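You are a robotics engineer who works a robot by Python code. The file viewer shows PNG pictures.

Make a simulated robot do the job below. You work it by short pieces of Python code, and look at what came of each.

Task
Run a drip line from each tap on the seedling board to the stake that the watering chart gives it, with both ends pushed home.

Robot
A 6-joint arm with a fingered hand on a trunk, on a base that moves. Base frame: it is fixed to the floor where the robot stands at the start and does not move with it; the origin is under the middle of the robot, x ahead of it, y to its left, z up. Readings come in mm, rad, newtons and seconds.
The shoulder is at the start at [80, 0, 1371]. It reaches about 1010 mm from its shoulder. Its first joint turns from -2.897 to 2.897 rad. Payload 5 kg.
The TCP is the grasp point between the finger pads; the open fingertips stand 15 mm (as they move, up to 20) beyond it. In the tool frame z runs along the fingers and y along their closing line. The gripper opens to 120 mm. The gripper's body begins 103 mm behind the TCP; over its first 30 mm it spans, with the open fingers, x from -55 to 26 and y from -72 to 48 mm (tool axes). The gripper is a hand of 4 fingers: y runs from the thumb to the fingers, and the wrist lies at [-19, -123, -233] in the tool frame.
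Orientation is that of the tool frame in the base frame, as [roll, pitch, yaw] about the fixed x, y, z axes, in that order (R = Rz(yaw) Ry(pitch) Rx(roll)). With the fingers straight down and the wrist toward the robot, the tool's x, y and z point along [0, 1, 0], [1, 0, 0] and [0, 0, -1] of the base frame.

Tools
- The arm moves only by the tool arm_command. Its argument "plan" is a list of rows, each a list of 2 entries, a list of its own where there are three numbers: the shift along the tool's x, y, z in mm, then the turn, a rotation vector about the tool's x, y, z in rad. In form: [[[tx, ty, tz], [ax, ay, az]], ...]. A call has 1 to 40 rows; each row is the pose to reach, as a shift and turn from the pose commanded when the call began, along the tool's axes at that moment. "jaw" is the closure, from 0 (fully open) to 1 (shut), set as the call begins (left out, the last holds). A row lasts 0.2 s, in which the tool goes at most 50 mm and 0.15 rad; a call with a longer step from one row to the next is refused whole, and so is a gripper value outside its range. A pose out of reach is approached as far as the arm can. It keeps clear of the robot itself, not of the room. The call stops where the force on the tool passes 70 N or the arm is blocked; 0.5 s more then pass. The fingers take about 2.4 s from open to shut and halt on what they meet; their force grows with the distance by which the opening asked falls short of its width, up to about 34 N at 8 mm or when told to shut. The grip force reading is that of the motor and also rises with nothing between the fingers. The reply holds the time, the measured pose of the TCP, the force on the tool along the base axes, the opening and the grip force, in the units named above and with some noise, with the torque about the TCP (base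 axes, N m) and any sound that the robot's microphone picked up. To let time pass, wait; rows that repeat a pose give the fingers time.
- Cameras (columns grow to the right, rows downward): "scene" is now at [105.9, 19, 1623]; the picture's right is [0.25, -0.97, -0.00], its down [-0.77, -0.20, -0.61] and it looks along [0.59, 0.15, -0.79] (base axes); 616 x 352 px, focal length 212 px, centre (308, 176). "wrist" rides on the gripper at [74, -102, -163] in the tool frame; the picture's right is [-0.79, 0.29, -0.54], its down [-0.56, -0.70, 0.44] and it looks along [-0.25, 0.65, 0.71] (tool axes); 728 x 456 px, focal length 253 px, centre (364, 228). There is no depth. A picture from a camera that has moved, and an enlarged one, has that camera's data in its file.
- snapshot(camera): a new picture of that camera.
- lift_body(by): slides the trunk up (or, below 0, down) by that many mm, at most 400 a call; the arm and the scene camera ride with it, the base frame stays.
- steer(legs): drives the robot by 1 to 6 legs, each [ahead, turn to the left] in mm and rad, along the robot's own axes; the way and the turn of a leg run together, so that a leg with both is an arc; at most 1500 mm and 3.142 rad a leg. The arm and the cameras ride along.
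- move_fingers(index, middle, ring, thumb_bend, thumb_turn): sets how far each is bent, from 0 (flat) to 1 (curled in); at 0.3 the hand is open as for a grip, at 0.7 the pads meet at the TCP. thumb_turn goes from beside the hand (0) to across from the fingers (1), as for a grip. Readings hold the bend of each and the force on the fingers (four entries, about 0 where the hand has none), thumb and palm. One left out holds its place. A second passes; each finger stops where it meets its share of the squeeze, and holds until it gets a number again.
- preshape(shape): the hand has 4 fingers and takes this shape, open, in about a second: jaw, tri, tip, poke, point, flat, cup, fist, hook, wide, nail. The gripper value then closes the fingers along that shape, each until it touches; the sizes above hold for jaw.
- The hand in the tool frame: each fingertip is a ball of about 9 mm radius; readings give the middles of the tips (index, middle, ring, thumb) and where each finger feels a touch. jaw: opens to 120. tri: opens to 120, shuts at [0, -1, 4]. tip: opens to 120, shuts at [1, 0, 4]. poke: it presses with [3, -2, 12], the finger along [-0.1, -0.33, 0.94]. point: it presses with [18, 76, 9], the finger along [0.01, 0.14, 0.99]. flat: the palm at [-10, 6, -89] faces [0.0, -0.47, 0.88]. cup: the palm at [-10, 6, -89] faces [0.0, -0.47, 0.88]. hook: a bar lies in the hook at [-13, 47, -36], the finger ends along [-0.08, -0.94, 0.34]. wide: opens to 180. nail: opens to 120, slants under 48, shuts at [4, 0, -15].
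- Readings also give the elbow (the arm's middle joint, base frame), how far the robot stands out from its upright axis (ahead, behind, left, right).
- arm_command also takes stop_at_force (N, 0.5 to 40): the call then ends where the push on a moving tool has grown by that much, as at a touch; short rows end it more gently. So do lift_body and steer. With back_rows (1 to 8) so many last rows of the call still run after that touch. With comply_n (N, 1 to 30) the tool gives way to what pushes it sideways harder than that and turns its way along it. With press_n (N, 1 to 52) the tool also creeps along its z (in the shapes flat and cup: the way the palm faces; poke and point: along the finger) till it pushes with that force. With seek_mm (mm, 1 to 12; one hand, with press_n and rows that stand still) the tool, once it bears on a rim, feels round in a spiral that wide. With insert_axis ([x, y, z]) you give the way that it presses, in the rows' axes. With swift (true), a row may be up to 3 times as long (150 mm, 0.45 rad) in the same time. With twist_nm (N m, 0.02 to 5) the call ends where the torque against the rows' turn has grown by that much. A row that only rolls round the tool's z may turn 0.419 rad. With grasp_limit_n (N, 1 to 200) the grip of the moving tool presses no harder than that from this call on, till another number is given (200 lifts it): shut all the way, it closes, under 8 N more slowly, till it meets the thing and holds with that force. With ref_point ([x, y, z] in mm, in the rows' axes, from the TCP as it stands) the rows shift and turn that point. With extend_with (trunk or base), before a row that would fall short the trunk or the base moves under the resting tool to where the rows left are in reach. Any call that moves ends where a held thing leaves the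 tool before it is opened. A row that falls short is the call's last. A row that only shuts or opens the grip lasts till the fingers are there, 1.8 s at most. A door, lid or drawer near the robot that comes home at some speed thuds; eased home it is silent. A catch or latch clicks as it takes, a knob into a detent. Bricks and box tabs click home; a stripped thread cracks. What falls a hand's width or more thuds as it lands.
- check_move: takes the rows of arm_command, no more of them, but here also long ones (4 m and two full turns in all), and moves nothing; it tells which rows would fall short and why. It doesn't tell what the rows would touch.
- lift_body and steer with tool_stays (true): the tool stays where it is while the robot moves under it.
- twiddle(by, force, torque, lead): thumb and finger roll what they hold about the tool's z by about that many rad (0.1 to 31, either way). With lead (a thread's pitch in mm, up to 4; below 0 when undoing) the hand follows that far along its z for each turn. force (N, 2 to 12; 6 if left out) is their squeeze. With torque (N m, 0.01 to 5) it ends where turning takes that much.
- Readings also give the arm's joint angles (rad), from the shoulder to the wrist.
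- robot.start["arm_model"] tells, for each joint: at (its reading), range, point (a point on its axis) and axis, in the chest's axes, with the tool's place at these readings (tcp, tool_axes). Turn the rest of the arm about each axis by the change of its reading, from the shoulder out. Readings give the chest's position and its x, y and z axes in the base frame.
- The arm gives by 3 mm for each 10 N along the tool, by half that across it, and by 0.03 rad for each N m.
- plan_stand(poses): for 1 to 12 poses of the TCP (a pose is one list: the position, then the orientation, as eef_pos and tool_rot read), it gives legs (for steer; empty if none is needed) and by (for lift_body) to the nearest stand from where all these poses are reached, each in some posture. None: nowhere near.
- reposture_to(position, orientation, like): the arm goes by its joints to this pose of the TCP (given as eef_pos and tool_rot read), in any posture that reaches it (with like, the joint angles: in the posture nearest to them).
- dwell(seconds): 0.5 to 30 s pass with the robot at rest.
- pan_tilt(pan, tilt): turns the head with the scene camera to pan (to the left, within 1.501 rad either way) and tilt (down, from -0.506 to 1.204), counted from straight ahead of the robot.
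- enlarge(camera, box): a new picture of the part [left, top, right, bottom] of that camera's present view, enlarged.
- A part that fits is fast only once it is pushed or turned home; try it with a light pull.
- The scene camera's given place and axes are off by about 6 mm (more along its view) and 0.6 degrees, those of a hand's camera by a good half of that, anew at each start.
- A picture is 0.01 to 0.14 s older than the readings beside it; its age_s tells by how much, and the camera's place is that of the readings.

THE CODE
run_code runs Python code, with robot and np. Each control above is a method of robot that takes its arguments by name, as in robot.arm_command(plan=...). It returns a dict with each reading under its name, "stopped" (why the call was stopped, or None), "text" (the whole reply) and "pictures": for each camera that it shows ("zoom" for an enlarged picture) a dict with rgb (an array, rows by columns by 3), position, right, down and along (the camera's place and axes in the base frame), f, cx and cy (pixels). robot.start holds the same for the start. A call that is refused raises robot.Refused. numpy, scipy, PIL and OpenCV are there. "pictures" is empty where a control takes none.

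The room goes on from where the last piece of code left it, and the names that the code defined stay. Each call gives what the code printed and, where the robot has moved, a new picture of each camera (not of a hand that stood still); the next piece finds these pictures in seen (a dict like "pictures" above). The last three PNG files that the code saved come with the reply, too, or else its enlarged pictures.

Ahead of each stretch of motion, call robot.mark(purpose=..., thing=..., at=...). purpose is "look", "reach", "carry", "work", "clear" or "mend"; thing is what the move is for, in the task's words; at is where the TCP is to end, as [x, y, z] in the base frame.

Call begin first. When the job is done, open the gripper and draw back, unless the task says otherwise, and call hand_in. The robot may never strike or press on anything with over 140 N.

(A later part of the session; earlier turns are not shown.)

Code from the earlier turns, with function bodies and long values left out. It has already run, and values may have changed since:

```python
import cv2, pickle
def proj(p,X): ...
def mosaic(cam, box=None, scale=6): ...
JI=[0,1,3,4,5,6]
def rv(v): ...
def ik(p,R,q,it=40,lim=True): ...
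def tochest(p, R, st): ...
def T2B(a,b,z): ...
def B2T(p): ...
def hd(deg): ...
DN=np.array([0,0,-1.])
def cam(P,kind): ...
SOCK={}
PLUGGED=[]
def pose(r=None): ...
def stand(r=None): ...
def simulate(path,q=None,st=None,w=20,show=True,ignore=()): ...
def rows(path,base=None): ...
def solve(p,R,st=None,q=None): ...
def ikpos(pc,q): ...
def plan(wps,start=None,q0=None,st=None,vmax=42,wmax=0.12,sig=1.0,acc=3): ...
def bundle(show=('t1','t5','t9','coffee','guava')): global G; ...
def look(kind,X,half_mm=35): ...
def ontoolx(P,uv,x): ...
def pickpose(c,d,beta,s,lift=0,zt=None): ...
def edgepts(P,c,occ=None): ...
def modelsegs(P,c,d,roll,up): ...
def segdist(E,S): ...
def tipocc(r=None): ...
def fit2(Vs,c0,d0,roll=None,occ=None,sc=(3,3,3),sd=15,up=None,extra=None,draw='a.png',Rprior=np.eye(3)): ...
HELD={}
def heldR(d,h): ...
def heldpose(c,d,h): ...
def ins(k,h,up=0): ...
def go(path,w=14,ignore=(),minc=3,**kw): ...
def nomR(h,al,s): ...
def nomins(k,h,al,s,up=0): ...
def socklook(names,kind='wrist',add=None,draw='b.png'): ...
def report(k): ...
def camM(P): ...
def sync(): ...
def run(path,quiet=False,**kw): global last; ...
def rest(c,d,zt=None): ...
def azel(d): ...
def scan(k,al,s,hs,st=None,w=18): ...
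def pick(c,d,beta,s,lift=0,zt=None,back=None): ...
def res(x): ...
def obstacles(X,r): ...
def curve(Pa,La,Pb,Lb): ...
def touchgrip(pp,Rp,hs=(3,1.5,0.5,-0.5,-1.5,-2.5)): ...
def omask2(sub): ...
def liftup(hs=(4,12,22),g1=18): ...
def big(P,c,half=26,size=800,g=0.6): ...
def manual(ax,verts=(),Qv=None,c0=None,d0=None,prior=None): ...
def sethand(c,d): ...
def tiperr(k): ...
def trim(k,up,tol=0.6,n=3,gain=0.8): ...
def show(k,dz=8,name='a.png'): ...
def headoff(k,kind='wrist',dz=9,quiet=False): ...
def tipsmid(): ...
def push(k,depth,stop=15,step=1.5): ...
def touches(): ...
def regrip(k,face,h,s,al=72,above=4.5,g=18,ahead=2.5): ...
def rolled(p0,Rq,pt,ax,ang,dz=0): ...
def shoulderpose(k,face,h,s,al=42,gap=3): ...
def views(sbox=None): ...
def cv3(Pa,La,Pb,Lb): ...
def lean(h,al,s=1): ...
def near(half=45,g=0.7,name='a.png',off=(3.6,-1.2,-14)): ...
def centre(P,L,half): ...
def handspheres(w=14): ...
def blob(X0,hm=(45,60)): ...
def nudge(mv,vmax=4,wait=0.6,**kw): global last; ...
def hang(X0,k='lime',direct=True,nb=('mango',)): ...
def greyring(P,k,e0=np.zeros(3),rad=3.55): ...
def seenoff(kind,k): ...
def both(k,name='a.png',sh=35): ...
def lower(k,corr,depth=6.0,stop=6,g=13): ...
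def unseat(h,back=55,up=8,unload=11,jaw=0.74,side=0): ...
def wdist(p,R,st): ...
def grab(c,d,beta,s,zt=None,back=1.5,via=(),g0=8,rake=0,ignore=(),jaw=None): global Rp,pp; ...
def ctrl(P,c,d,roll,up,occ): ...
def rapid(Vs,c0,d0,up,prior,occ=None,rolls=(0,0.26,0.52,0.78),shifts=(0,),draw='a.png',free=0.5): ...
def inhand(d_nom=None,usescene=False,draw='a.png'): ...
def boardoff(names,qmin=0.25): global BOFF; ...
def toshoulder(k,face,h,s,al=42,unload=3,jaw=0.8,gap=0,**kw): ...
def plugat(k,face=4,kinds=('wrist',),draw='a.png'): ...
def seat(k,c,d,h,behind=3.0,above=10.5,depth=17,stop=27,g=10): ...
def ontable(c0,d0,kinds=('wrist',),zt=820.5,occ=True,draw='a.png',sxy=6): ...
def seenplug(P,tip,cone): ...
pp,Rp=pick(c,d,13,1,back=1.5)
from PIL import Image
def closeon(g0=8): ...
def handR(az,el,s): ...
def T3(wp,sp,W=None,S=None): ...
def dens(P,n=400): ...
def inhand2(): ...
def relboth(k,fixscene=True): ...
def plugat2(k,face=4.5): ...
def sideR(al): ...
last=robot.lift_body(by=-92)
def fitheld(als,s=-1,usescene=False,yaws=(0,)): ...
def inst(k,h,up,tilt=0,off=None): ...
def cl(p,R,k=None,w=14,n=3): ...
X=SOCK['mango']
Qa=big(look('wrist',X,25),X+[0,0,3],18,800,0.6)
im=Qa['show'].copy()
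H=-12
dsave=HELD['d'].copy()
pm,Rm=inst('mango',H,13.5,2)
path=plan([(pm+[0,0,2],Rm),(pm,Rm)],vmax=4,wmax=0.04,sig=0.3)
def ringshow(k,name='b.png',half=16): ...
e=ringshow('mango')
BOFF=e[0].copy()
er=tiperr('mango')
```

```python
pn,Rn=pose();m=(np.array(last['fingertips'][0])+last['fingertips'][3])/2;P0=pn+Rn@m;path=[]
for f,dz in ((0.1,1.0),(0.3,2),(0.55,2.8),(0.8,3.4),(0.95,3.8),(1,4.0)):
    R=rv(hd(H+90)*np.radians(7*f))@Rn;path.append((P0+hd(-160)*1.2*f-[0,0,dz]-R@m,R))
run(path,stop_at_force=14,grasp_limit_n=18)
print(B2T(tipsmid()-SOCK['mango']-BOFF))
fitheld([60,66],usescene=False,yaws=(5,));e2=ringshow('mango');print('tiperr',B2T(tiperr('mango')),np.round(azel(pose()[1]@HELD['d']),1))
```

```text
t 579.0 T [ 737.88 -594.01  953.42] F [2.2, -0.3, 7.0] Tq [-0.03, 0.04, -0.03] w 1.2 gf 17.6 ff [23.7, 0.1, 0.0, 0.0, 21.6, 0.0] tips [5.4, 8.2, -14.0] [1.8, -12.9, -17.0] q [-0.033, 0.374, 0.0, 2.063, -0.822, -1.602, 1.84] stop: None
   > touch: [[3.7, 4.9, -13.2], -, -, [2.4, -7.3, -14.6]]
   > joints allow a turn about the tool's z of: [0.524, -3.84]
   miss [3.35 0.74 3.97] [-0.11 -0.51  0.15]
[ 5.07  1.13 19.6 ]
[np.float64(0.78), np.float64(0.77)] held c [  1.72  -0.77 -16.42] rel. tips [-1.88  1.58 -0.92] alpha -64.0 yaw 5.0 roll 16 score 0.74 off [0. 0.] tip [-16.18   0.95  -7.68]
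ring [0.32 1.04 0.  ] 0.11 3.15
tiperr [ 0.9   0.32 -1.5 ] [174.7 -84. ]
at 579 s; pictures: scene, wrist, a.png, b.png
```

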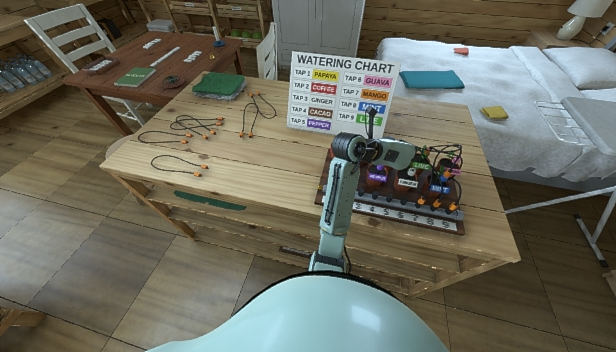

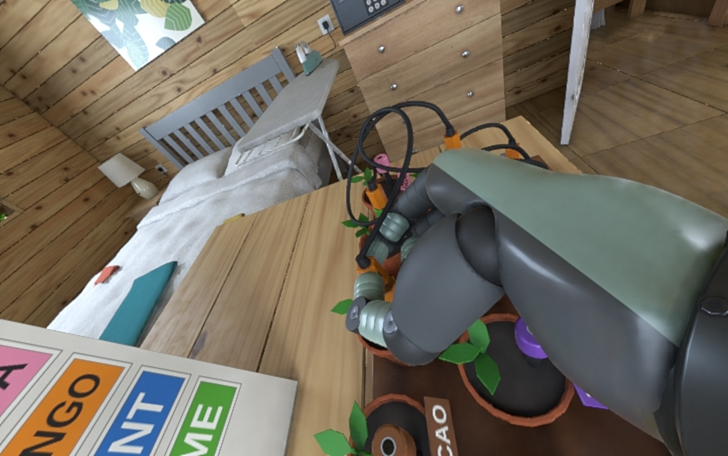

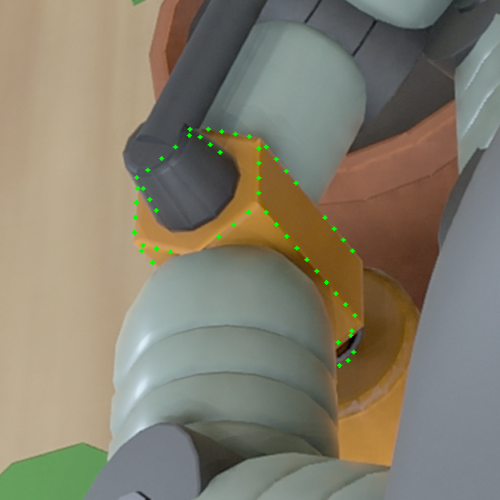

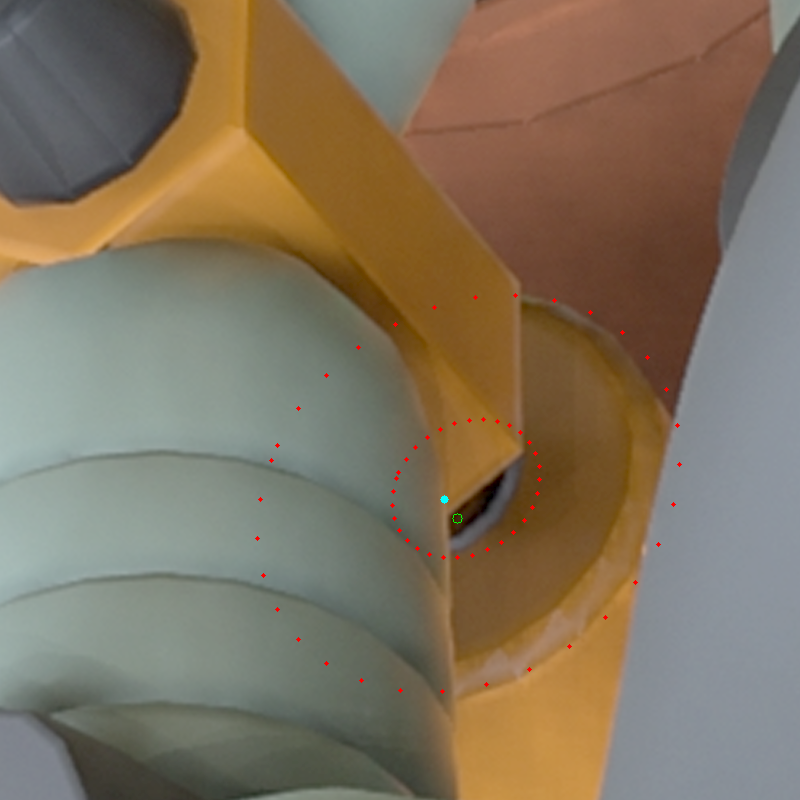

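```python
pn,Rn=pose();mv=hd(175)*2.6
run([(pn+mv*f,Rn) for f in (0.3,0.7,1,1,1,1,1,1,1,1)],press_n=24,insert_axis=(Rn.T@DN).tolist(),grasp_limit_n=26)
print(B2T(tipsmid()-SOCK['mango']-BOFF))
fitheld([58,64],usescene=False,yaws=(4,));e2=ringshow('mango');print('tiperr',B2T(tiperr('mango')),np.round(azel(pose()[1]@HELD['d']),1))
```

```text
t 581.2 T [ 734.6  -593.63  945.72] F [7.3, 1.9, 22.0] Tq [-0.06, 0.13, 0.01] w 2.1 gf 26.3 ff [33.4, 0.0, 0.0, 0.0, 32.2, 0.0] tips [6.1, 7.1, -14.0] [4.1, -12.7, -18.4] q [-0.033, 0.356, 0.0, 2.059, -0.82, -1.585, 1.857] stop: None
   > mean force: [9.16, 1.64, 20.56]
   > touch: [[3.4, 3.8, -12.0], -, -, [3.6, -8.0, -14.4]]
   > joints allow a turn about the tool's z of: [0.698, -1.396]
   > heard: snap
   miss [-0.7   0.15 -7.7 ] [ 0.15 -0.26  0.14]
[ 1.98  1.74 13.53]
[np.float64(0.73), np.float64(0.73)] held c [  4.28  -1.39 -18.53] rel. tips [-0.82  1.41 -2.33] alpha -61.6 yaw 3.6 roll 17 score 0.74 off [0. 0.] tip [-13.27  -0.13  -9.02]
ring [-5.03  0.16  0.  ] 0.0 3.15
tiperr [-1.76  1.39 -6.02] [156.6 -86.7]
at 581 s; pictures: scene, wrist, a.png, b.png
```

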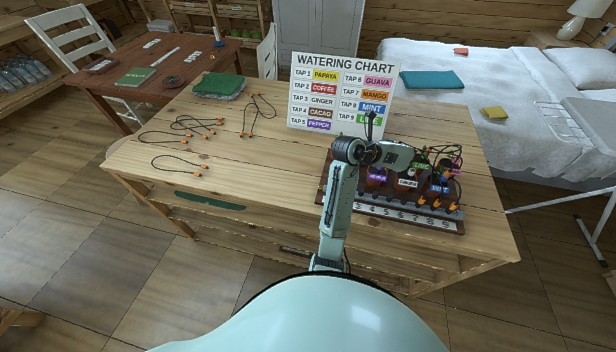

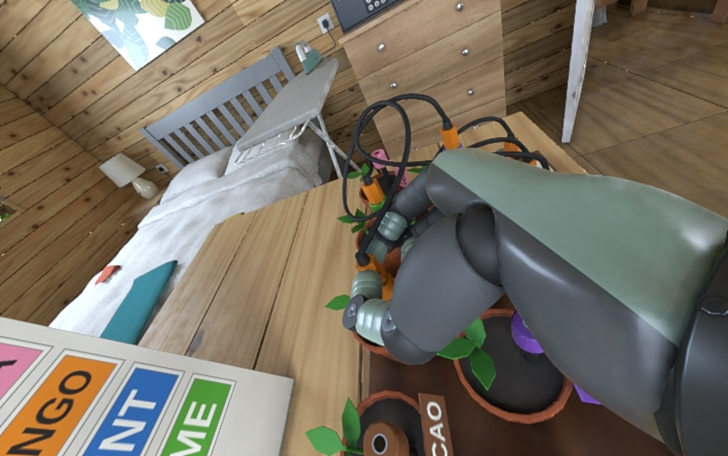

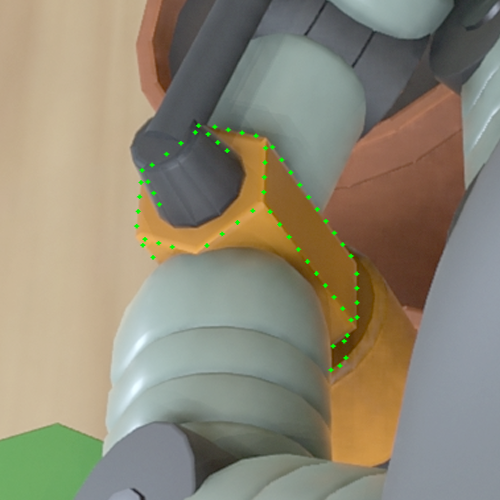

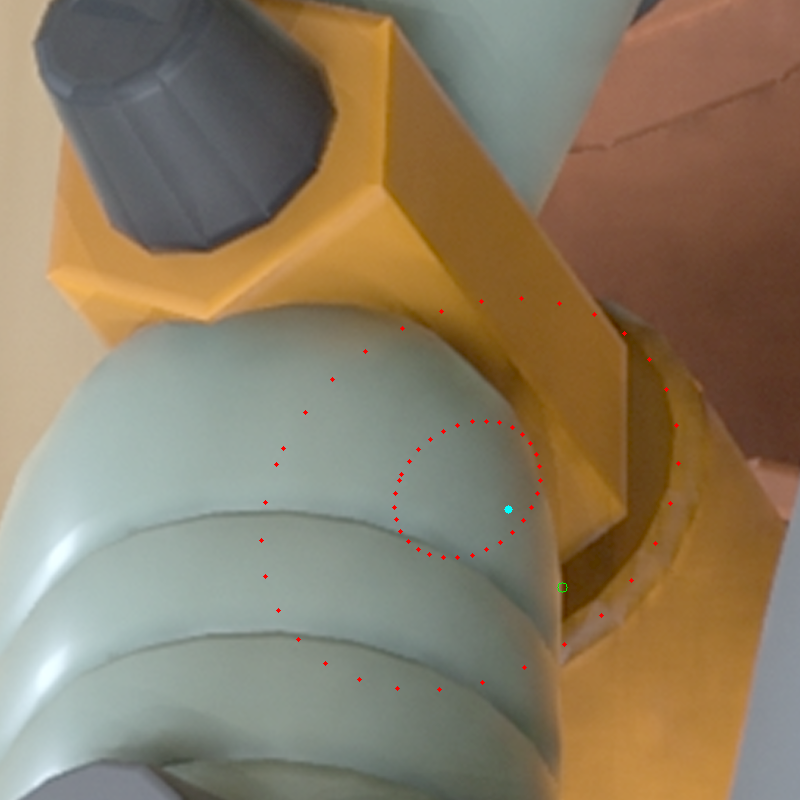

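```python
def release(h,unload=5,fwd=0,back=50,up=25,jaw=0.78,side=0):
    pn,Rn=pose();robot.mark(purpose='clear',thing='drip line end',at=(pn-hd(h)*back+hd(h+90)*side+[0,0,up]).round().tolist())
    W_=[(0,0.5,0),(0,0.9,0),(0,1,0),(0,1,0),(0.06,1,0.05),(0.22,1,0.2),(0.47,1,0.42),(0.75,1,0.72),(0.93,1,0.93),(1,1,1)]
    run([(pn+(hd(h+90)*side-hd(h)*back)*f_+(hd(h)*fwd+[0,0,unload])*u_+[0,0,up*z_],Rn) for f_,u_,z_ in W_],jaw=jaw)
release(H,unload=5,fwd=1.5,back=50,up=32);PLUGGED.append('mango')
W0,Sm=views([340,110,490,250])
```

```text
t 583.7 T [ 688.37 -584.4   972.82] F [0.0, -0.5, -0.1] Tq [-0.03, -0.02, 0.01] w 27.4 gf 0.1 ff [0.0, 0.0, 0.1, 0.0, 0.0, 0.1] tips [3.5, 23.0, -15.3] [3.7, -23.2, -14.7] q [-0.061, 0.328, 0.0, 2.234, -0.85, -1.709, 1.752] stop: None
   > joints allow a turn about the tool's z of: [0.349, -3.665]
   miss [ 1.22 -0.85 -9.91] [-0.04  0.87 -0.07]
at 584 s; pictures: scene, wrist, w.png, s.png
```

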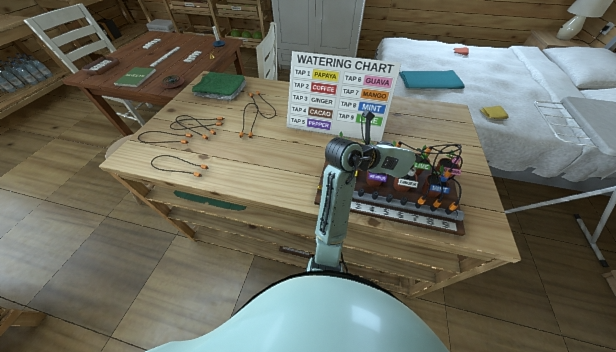

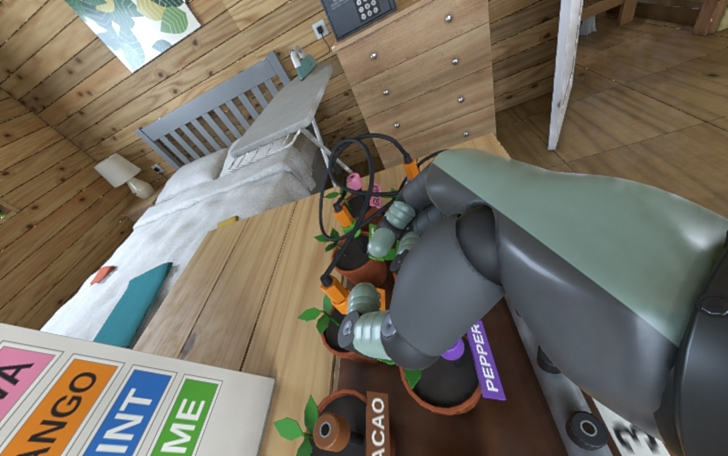

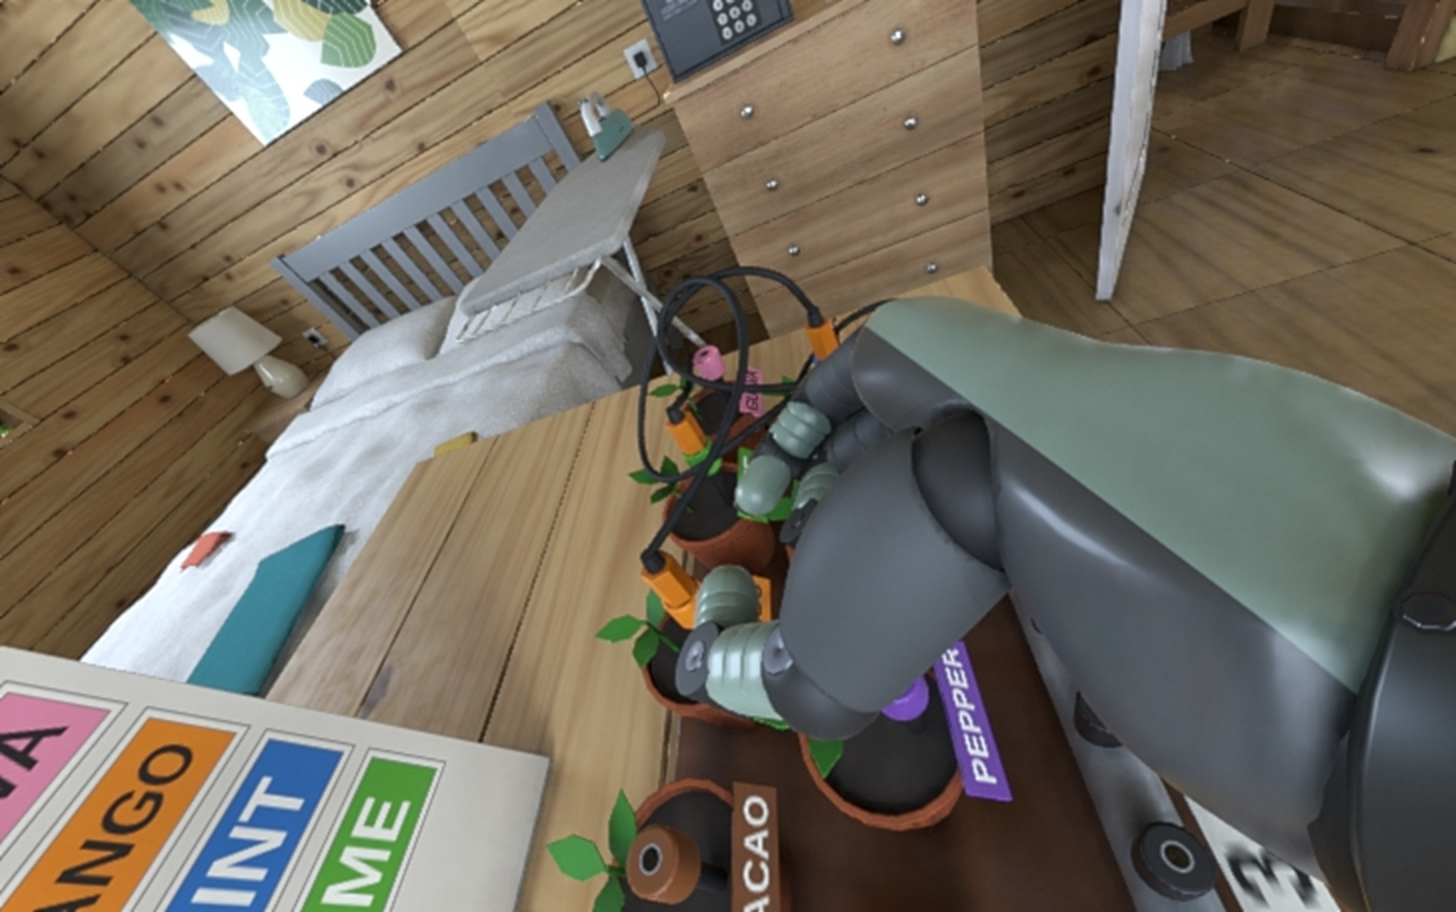

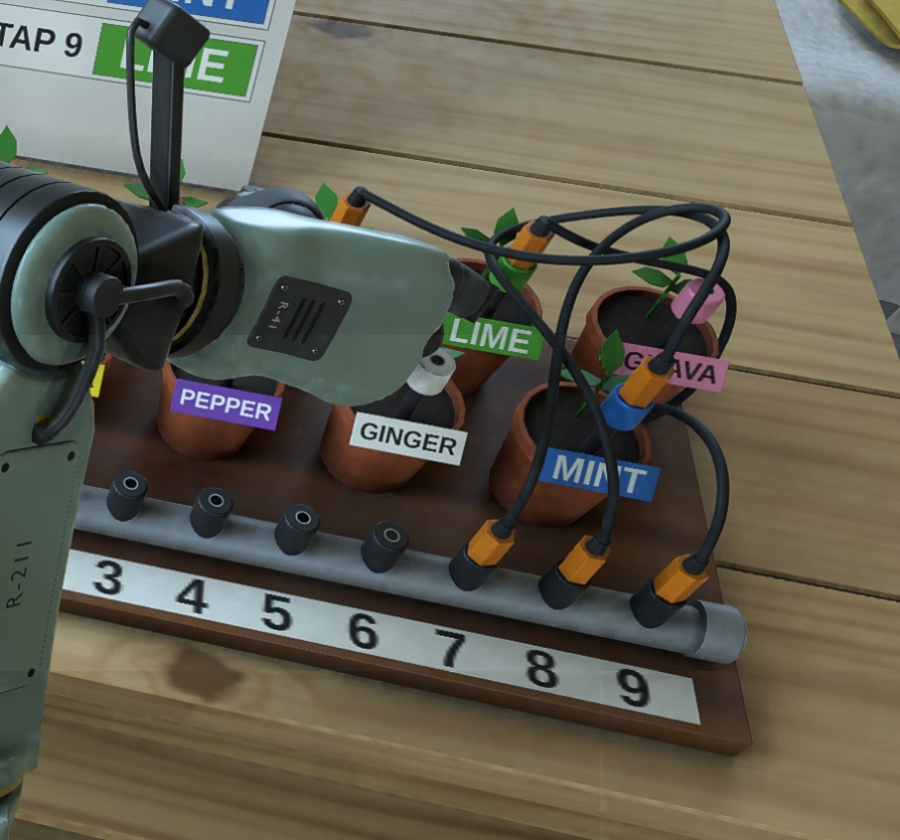

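```python
Zq=cam(mosaic('scene',[130,85,290,190],6),'scene');Image.fromarray(Zq['rgb']).resize((1440,945),Image.LANCZOS).save('s.png')
ct,dt_=ontable(T2B(521,93,828),hd(-95),kinds=('scene',),occ=False,sxy=15)
ct2,dt2=ontable(T2B(561,87,828),hd(-95),kinds=('scene',),occ=False,sxy=15,draw='b.png')
for be in (13,30):
    p,R=pick(ct,dt_,be,-1);print(be,solve(p,R),round(wdist(p,R,stand())),cl(p,R,w=24))
for al in (55,65,78):
    print(al);scan('guava',al,-1,[30,45,60,75])
```

```text
plug [530.23  95.18 827.81] [-96.4   2.1] score 0.84 [0. 0.]
plug [569.88  90.45 827.81] [-95.4   1. ] score 0.88 [0. 0.]
13 [-1.14  0.8   0.    1.18 -0.75 -1.86  0.92] 664 [('table', np.float64(1.0)), ('board', np.float64(286.9)), ('pipe', np.float64(312.3))]
30 [-1.16  0.99  0.    0.74 -0.86 -1.88  0.89] 725 [('table', np.float64(0.3)), ('board', np.float64(331.3)), ('pipe', np.float64(349.0))]
55
  h 30 [ 0.48  1.86  0.47 -1.33  0.8 ] [('mint', 10), ('leaf guava', 12), ('leaf mint', 12)]
  h 45 [ 0.57  1.69  0.75 -1.41  0.54] [('leaf guava', 10), ('leaf mint', 12), ('mint', 16)]
  h 60 [ 0.69  1.46  0.95 -1.52  0.3 ] [('leaf guava', 9), ('leaf mint', 15), ('pot guava', 29)]
  h 75 [ 0.84  1.16  1.08 -1.64  0.05] [('leaf guava', 8), ('leaf mint', 21), ('pot guava', 31)]
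65
  h 30 [ 0.42  1.83  0.61 -1.17  0.8 ] [('mint', 7), ('leaf mint', 11), ('leaf guava', 11)]
  h 45 [ 0.53  1.65  0.9  -1.3   0.54] [('leaf guava', 9), ('leaf mint', 11), ('mint', 17)]
  h 60 [ 0.67  1.39  1.1  -1.45  0.3 ] [('leaf guava', 9), ('leaf mint', 14), ('pot guava', 20)]
  h 75 [ 0.84  1.05  1.22 -1.61  0.06] [('leaf guava', 5), ('leaf mint', 21), ('pot guava', 23)]
78
  h 30 [ 0.36  1.78  0.82 -0.96  0.76] [('mint', 7), ('pot guava', 8), ('leaf mint', 9)]
  h 45 [ 0.48  1.57  1.12 -1.16  0.5 ] [('pot guava', 9), ('leaf guava', 9), ('leaf mint', 9)]
  h 60 [ 0.64  1.3   1.31 -1.37  0.29] [('leaf guava', 7), ('pot guava', 9), ('leaf mint', 13)]
  h 75 [ 0.84  0.91  1.4  -1.58  0.05] [('leaf guava', 0), ('pot guava', 11), ('leaf mint', 20)]
at 584 s; pictures: s.png, a.png, b.png
```

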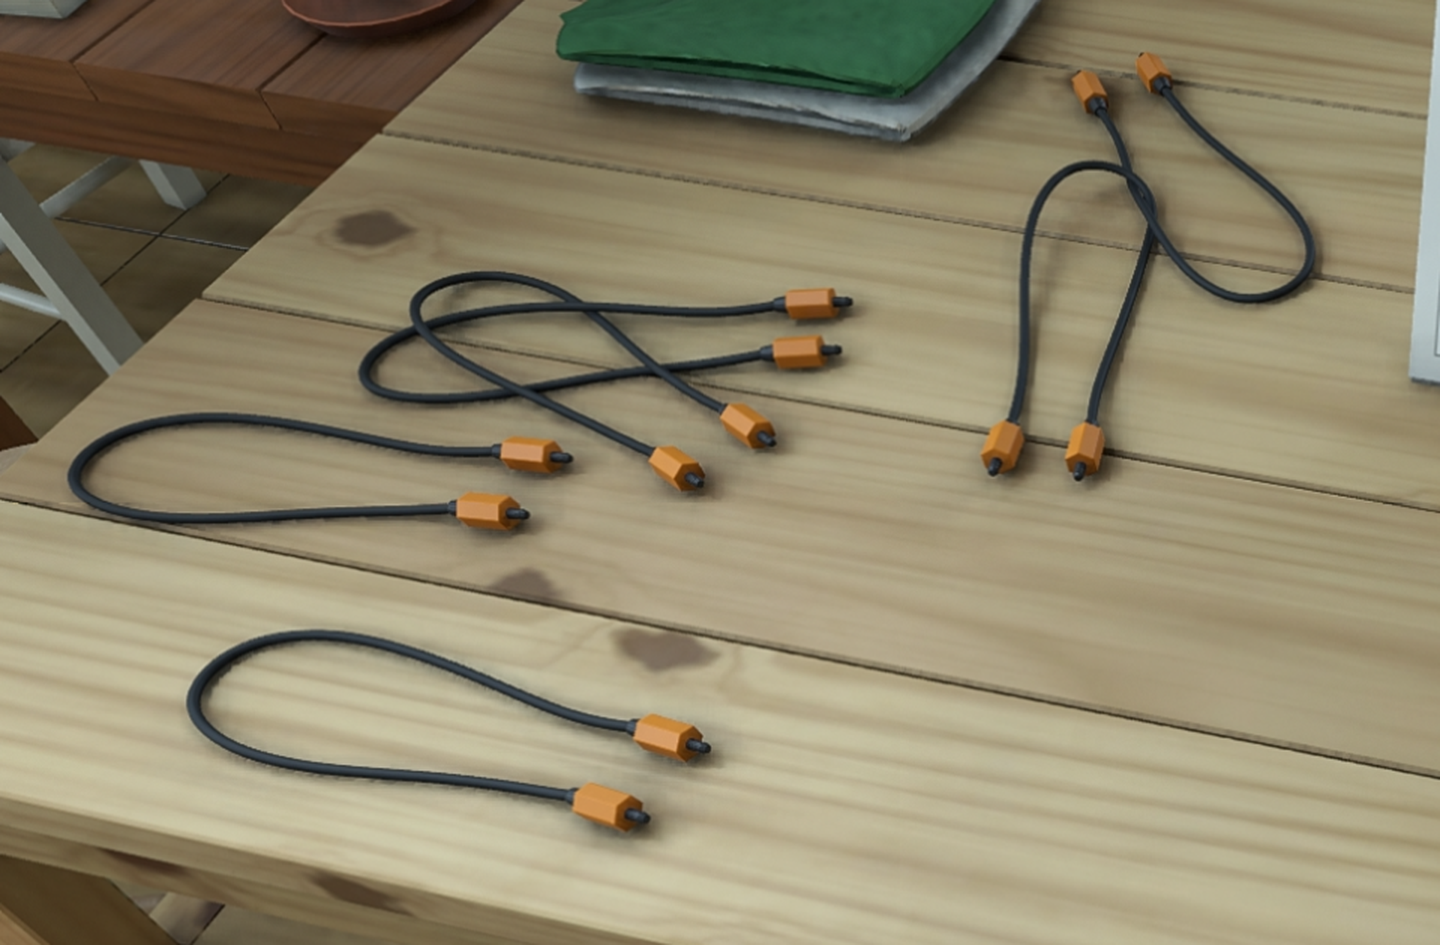

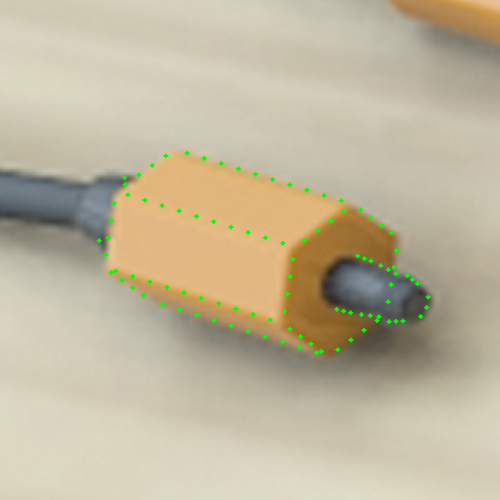

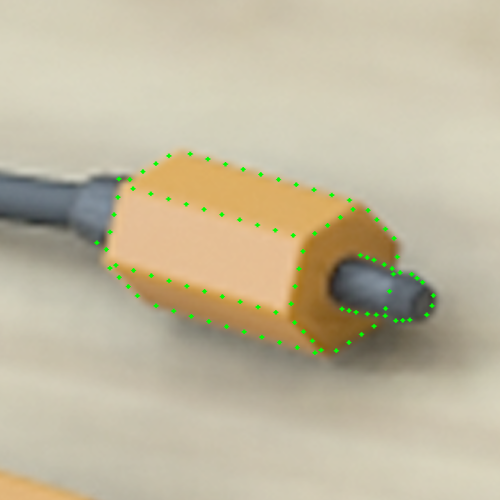

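```python
BE=25
ph,Rh=pick(ct,dt_,BE,-1,lift=28)
robot.mark(purpose='reach',thing='drip line for the guava stake',at=ph.round().tolist())
path=plan([(T2B(665,-540,1015),None),(T2B(630,-300,1010),None),(T2B(570,-30,930),None),(ph+[0,0,25],Rh,'j'),(ph,Rh)],vmax=45,wmax=0.14,sig=1.0)
go(path,w=24,jaw=0.80,ignore=('leaf ginger','leaf pepper'))
c,d=ontable(ct,dt_)
c2,d2=ontable(ct2,dt2,draw='b.png')
W0,_=views()
```

```text
rows 21 ikerr 0.0 margin 0.05 dq 0.20 min|j6| 1.71 wd 701 qend [-1.16  0.94  0.95 -0.85 -1.93  0.84] [('pepper', (21, 0)), ('table', (28, 20)), ('mango', (37, 0)), ('ginger', (37, 0))]
t 588.4 T [525.45  87.21 844.69] F [0.0, -0.2, -0.2] Tq [0.01, 0.04, -0.01] w 24.9 gf 0.0 ff [0.1, 0.0, 0.1, 0.1, 0.0, 0.0] tips [3.8, 21.7, -14.3] [3.0, -21.4, -16.6] q [-1.162, 0.941, 0.0, 0.948, -0.852, -1.93, 0.84] stop: None
   > joints allow a turn about the tool's z of: [0.349, -2.269]
   miss [-5.48  0.08 -2.86] [-0.01 -0.2   0.29]
plug [529.46  95.   829.66] [-97.6   3.7] score 0.80 [0. 0.]
plug [569.93  90.05 828.17] [-95.8   1.6] score 0.78 [0. 0.]
at 588 s; pictures: scene, wrist, a.png, b.png, w.png
```

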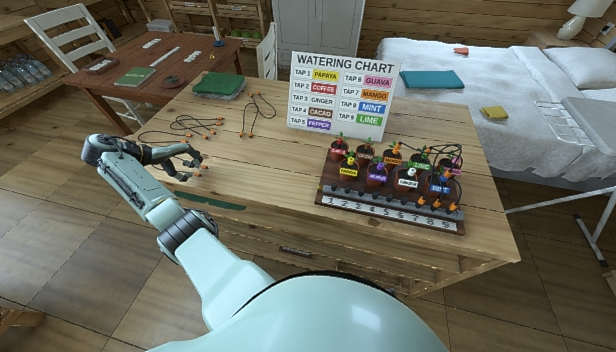

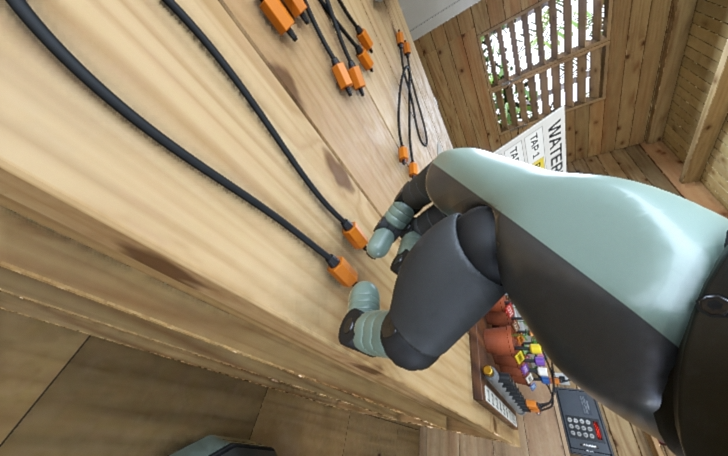

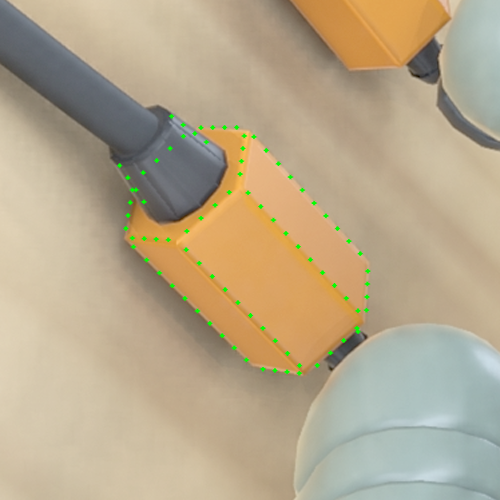

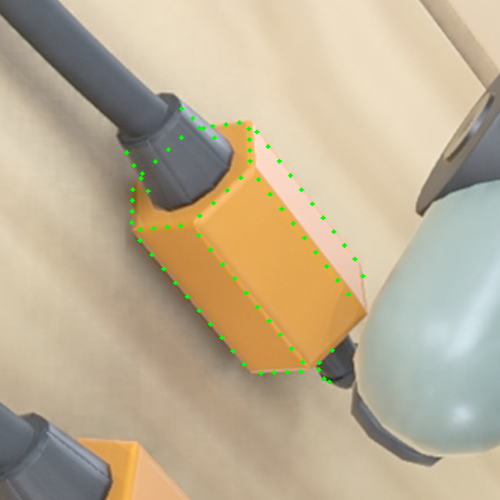

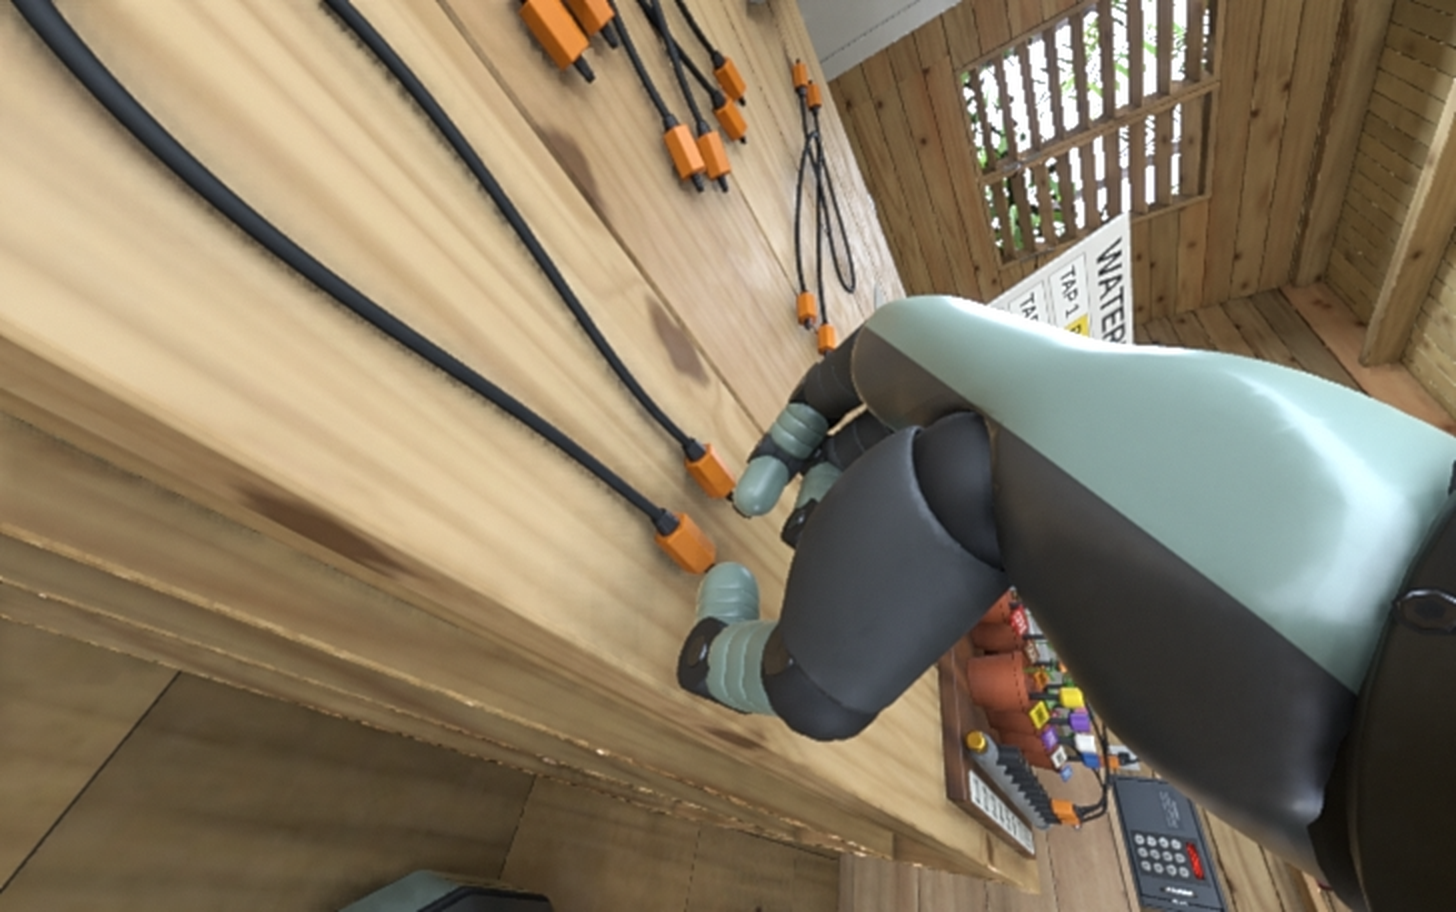

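```python
def grab2(c,d,beta,s,rake=0,zt=820.5,back=2.0,g0=8,via=()):
    global pp,Rp
    c=np.array(c,float);c[2]=zt+7.3
    pp,Rp=pick(c,d,beta,s,zt=zt,back=back);y=Rp[:,1]*[1,1,0];y/=np.linalg.norm(y);via=list(via)
    if rake:
        g=np.sign(rake);via+=[(pp-y*g*3.6+[0,0,14],Rp),(pp-y*g*4.0+[0,0,7],Rp),(pp-y*rake*0.6+[0,0,5],Rp),(pp-y*rake*0.92+[0,0,3.2],Rp)];pp=pp-y*rake
    else: via+=[(pp+[0,0,12],Rp)]
    path=plan(via+[(pp+[0,0,1.0],Rp)],vmax=7 if rake else 12,wmax=0.09,sig=0.3)
    go(path,w=27,ignore=('table',),minc=2,quiet=True)
    for i in range(2):
        p0,Rq=pose();e=(pp-p0)*[1,1,0]*(i==0)
        run([(p0+e,Rp)]*4,press_n=3,insert_axis=(Rq.T@DN).tolist(),quiet=True);p,R=pose();ff=last['finger forces']
        print('down: off',B2T(p-pp),'F',last['ft_force'],ff,[l for l in last['text'].split('\n') if l.startswith(('touch','mean'))])
        if ff[0]+ff[4]>0.8: break
    if ff[0]+ff[4]<0.8 or (p-pp)[2]>1.2: print('NAILS NOT ON THE TABLE');return False
    return closeon(g0)
ok=grab2(c,hd(-96.5),BE,-1,rake=17);print(ok)
Qn=near(45)
```

```text
rows 7 ikerr 0.0 margin 0.08 dq 0.01 min|j6| 1.91 wd 703 qend [-1.18  0.91  0.94 -0.84 -1.92  0.89] [('board', (318, 3)), ('pipe', (339, 3)), ('t1', (359, 2)), ('t2', (384, 2))]
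down: off [-1.29  0.79 -1.97] F [0.0, 0.5, 1.2] [0.0, 0.1, 0.0, 0.0, 0.6, 0.0] ['mean force: [-0.24, -0.28, 0.14]', 'touch: [-, -, -, [9.6, -16.2, -7.9]]']
down: off [-0.97  0.85 -2.23] F [1.2, 0.3, 3.7] [3.0, 0.0, 0.1, 0.0, 0.4, 0.1] ['mean force: [-0.11, -0.49, 3.04]', 'touch: [[8.0, 15.1, -4.6], -, -, [9.6, -15.2, -7.2]]']
gap 28.7 [5.7, 0.0, 0.1, 0.0, 3.9, 0.0] ['touch: [[7.1, 4.3, -13.5], -, -, [2.0, -9.5, -13.9]]']
True
at 594 s; pictures: scene, wrist, a.png
```

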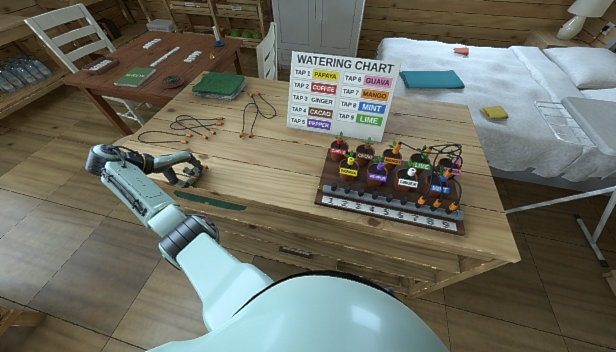

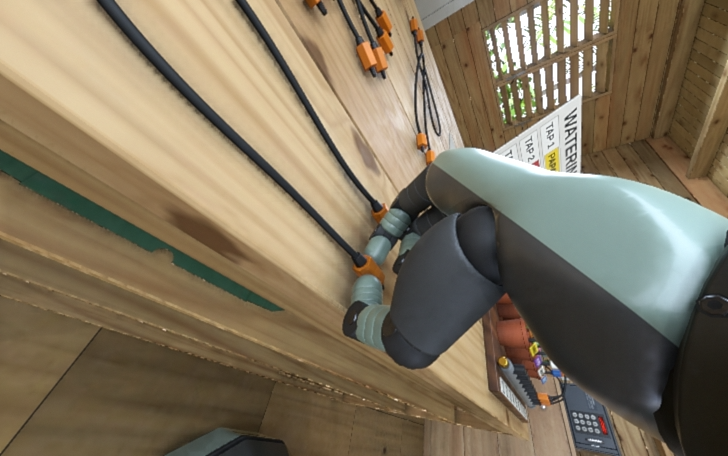

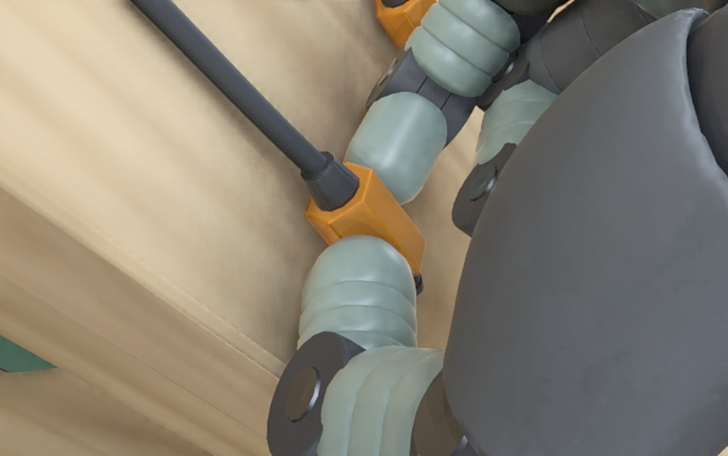

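```python
robot.mark(purpose='carry',thing='drip line to the guava stake',at=(SOCK['guava']+[0,0,25]).round().tolist())
liftup(g1=22);touches()
fitheld([66],usescene=True,yaws=(0,-5))
```

```text
t 594.9 T [512.39  88.16 838.17] F [0.5, -0.7, -0.2] Tq [-0.03, -0.02, -0.03] w 8.4 gf 9.9 ff [8.6, 0.1, 0.0, 0.0, 8.6, 0.1] tips [4.4, 10.8, -15.1] [3.3, -15.8, -17.1] q [-1.178, 0.923, 0.0, 0.965, -0.845, -1.95, 0.855] stop: None
   > touch: [[4.2, 4.6, -14.8], -, -, [3.0, -8.1, -16.4]]
   > joints allow a turn about the tool's z of: [0.349, -2.269]
   miss [ 0.3  -1.63 -1.01] [ 0.02 -0.14 -0.07]
   touch offsets [-0.2 -6.2  0.3] [-0.3  7.7  0.7]
[np.float64(0.84), np.float64(0.84)] held c [  3.29  -1.49 -13.99] rel. tips [-0.56  1.01  2.11] alpha -69.7 yaw -1.4 roll 24 score 0.82 off [0.38 0.91] tip [-15.46  -1.98  -7.05]
at 595 s; pictures: scene, wrist, a.png
```

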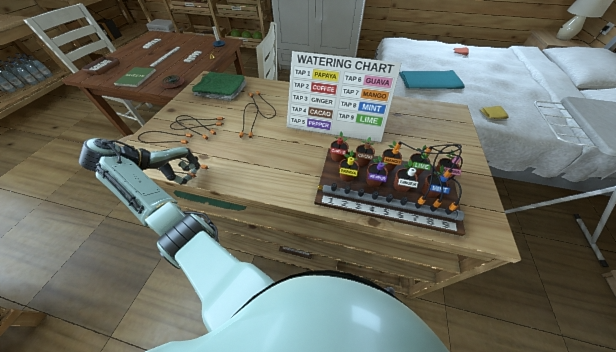

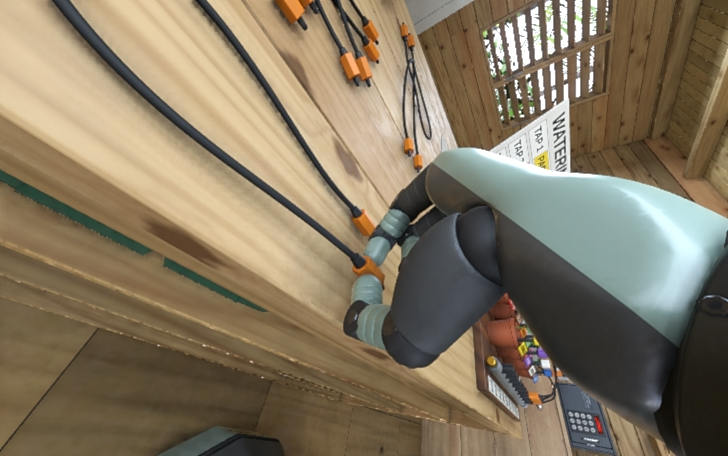

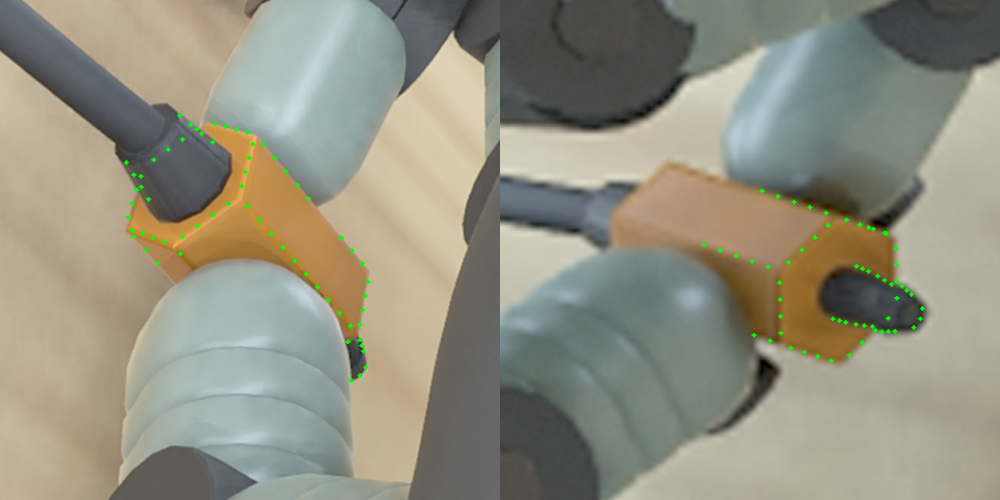

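```python
H=55
pg,Rg=ins('guava',H,16);print(solve(pg,Rg),cl(*ins('guava',H,0),'guava'))
Ra=handR(50,-42,-1);Rb=handR(52,-35,-1)
path=plan([(T2B(522,85,900),None),(T2B(560,60,1080),None),(T2B(630,-30,1255),None),(T2B(725,-220,1345),None),(T2B(770,-470,1350),handR(45,-35,-1),'j'),(T2B(810,-690,1305),Rb),(T2B(835,-775,1245),Rb)],vmax=44,wmax=0.14,sig=1.2,acc=4)
simulate(path,ignore=('table',));print(robot.check_move(plan=rows(path))['text'].split('\n')[0])
qq=np.array(last['joint angles'])
for p,R in path[::3]:
    qq=ik(*tochest(p,R,stand()),qq)[0];print(np.round(B2T(p)),'z',np.round(azel(R[:,2])),'cord',np.round(azel(-R@HELD['d'])),qq[JI])
```

```text
[ 0.87  0.62  0.    1.47  1.13 -1.36  0.38] [('pot guava', np.float64(14.6)), ('mint', np.float64(26.2)), ('pot mint', np.float64(52.3))]
rows 34 ikerr 37.2 margin 0.00 dq 0.16 min|j6| 1.58 wd 689 qend [ 0.7   1.27  1.21  0.75 -1.58  0.68] [('papaya', (134, 21)), ('pepper', (148, 23)), ('leaf papaya', (153, 21)), ('pot papaya', (157, 20))]
would fall short: row 14, 15, 16, 17, 18, 19, 20, 21, 22, 23, 24, 25, 26, 27, 28, 29 (row 14: joint 5 at its end (1 is at the shoulder); short by 33.0 mm and 0.035 rad; another posture of the arm reaches the last pose; with extend_with the robot looks for a place from which the rows are in reach)
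[513.  88. 843.] z [-92. -67.] cord [81. -3.] [-1.18  0.9   1.03 -0.85 -1.95  0.85]
[522.  84. 896.] z [-64. -83.] cord [80. 15.] [-1.14  0.8   1.43 -0.79 -1.97  0.86]
[ 545.   69. 1008.] z [ 64. -72.] cord [78. 38.] [-1.06  0.8   1.8  -0.65 -1.98  0.91]
[ 579.   35. 1126.] z [ 68. -54.] cord [79. 56.] [-0.93  0.89  2.   -0.5  -2.    0.95]
[ 623.  -25. 1230.] z [ 66. -42.] cord [82. 68.] [-0.76  1.02  2.08 -0.35 -2.01  1.  ]
[ 675. -120. 1297.] z [ 60. -35.] cord [86. 74.] [-0.54  1.12  2.11 -0.19 -2.01  1.05]
[ 722. -231. 1339.] z [ 54. -32.] cord [82. 76.] [-0.29  1.21  2.08 -0.04 -2.01  1.1 ]
[ 749. -355. 1348.] z [ 48. -32.] cord [67. 77.] [-0.03  1.24  2.05  0.12 -2.01  1.15]
[ 772. -481. 1344.] z [ 46. -34.] cord [44. 76.] [ 0.23  1.27  1.91  0.31 -2.01  1.18]
[ 795. -605. 1322.] z [ 49. -35.] cord [44. 75.] [ 0.48  1.26  1.69  0.56 -1.89  1.06]
[ 820. -723. 1279.] z [ 52. -35.] cord [46. 75.] [ 0.65  1.27  1.38  0.71 -1.69  0.82]
[ 835. -775. 1245.] z [ 52. -35.] cord [46. 75.] [ 0.7   1.27  1.21  0.75 -1.58  0.68]
at 595 s; pictures: scene, wrist
```

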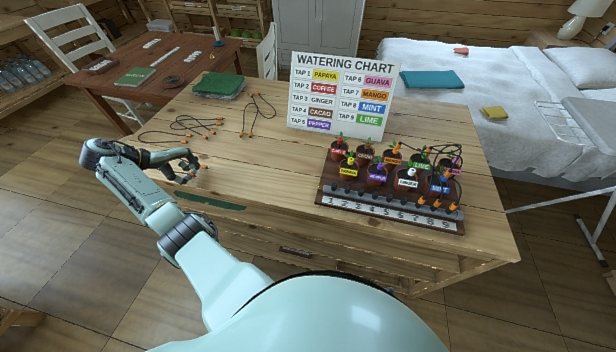

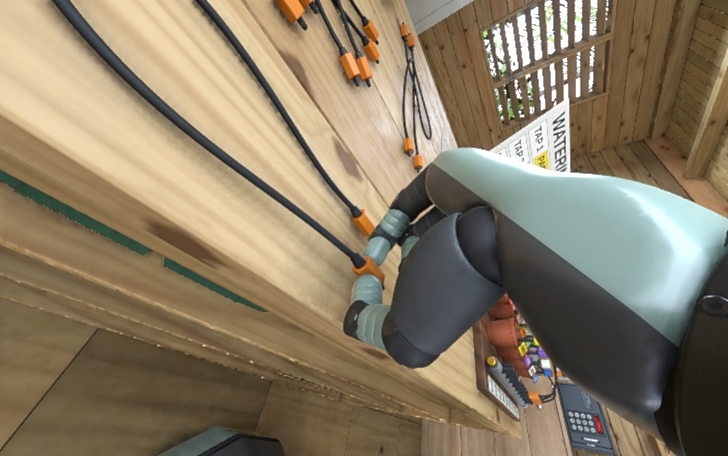

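```python
Rb=handR(52,-30,-1)
path=plan([(T2B(522,85,900),None),(T2B(565,60,1080),None),(T2B(640,-30,1250),None),(T2B(730,-220,1335),None),(T2B(775,-470,1340),handR(45,-21,-1),'j'),(T2B(810,-690,1300),handR(50,-27,-1)),(T2B(835,-775,1245),Rb)],vmax=44,wmax=0.14,sig=1.2,acc=4)
go(path,ignore=('table',),grasp_limit_n=32)
W0,Sm=views([360,0,560,220])
fitheld([70,82],usescene=False)
```

```text
rows 34 ikerr 0.0 margin 0.05 dq 0.16 min|j6| 1.53 wd 689 qend [ 0.72  1.24  1.23  0.81 -1.53  0.72] [('papaya', (104, 21)), ('pepper', (114, 23)), ('t1', (119, 20)), ('pot papaya', (120, 21))]
t 602.2 T [ 838.9  -769.11 1249.86] F [0.0, -1.1, -0.5] Tq [-0.01, -0.02, -0.01] w 6.6 gf 13.7 ff [23.1, 0.1, 0.0, 0.0, 25.2, 0.1] tips [4.4, 10.8, -15.1] [4.0, -14.9, -17.3] q [0.707, 1.246, 0.0, 1.223, 0.81, -1.531, 0.724] stop: None
   > touch: [[4.5, 5.6, -13.1], -, -, [2.9, -8.0, -15.3]]
   > joints allow a turn about the tool's z of: [1.222, -1.222]
   miss [3.9  5.89 4.86] [ 0.16  0.03 -0.12]
[np.float64(0.55), np.float64(0.74)] held c [  4.29  -1.54 -13.89] rel. tips [0.09 0.51 2.31] alpha -75.9 yaw -0.5 roll 23 score 0.73 off [0. 0.] tip [-15.1   -1.73  -9.02]
at 606 s; pictures: scene, wrist, w.png, s.png, a.png
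```

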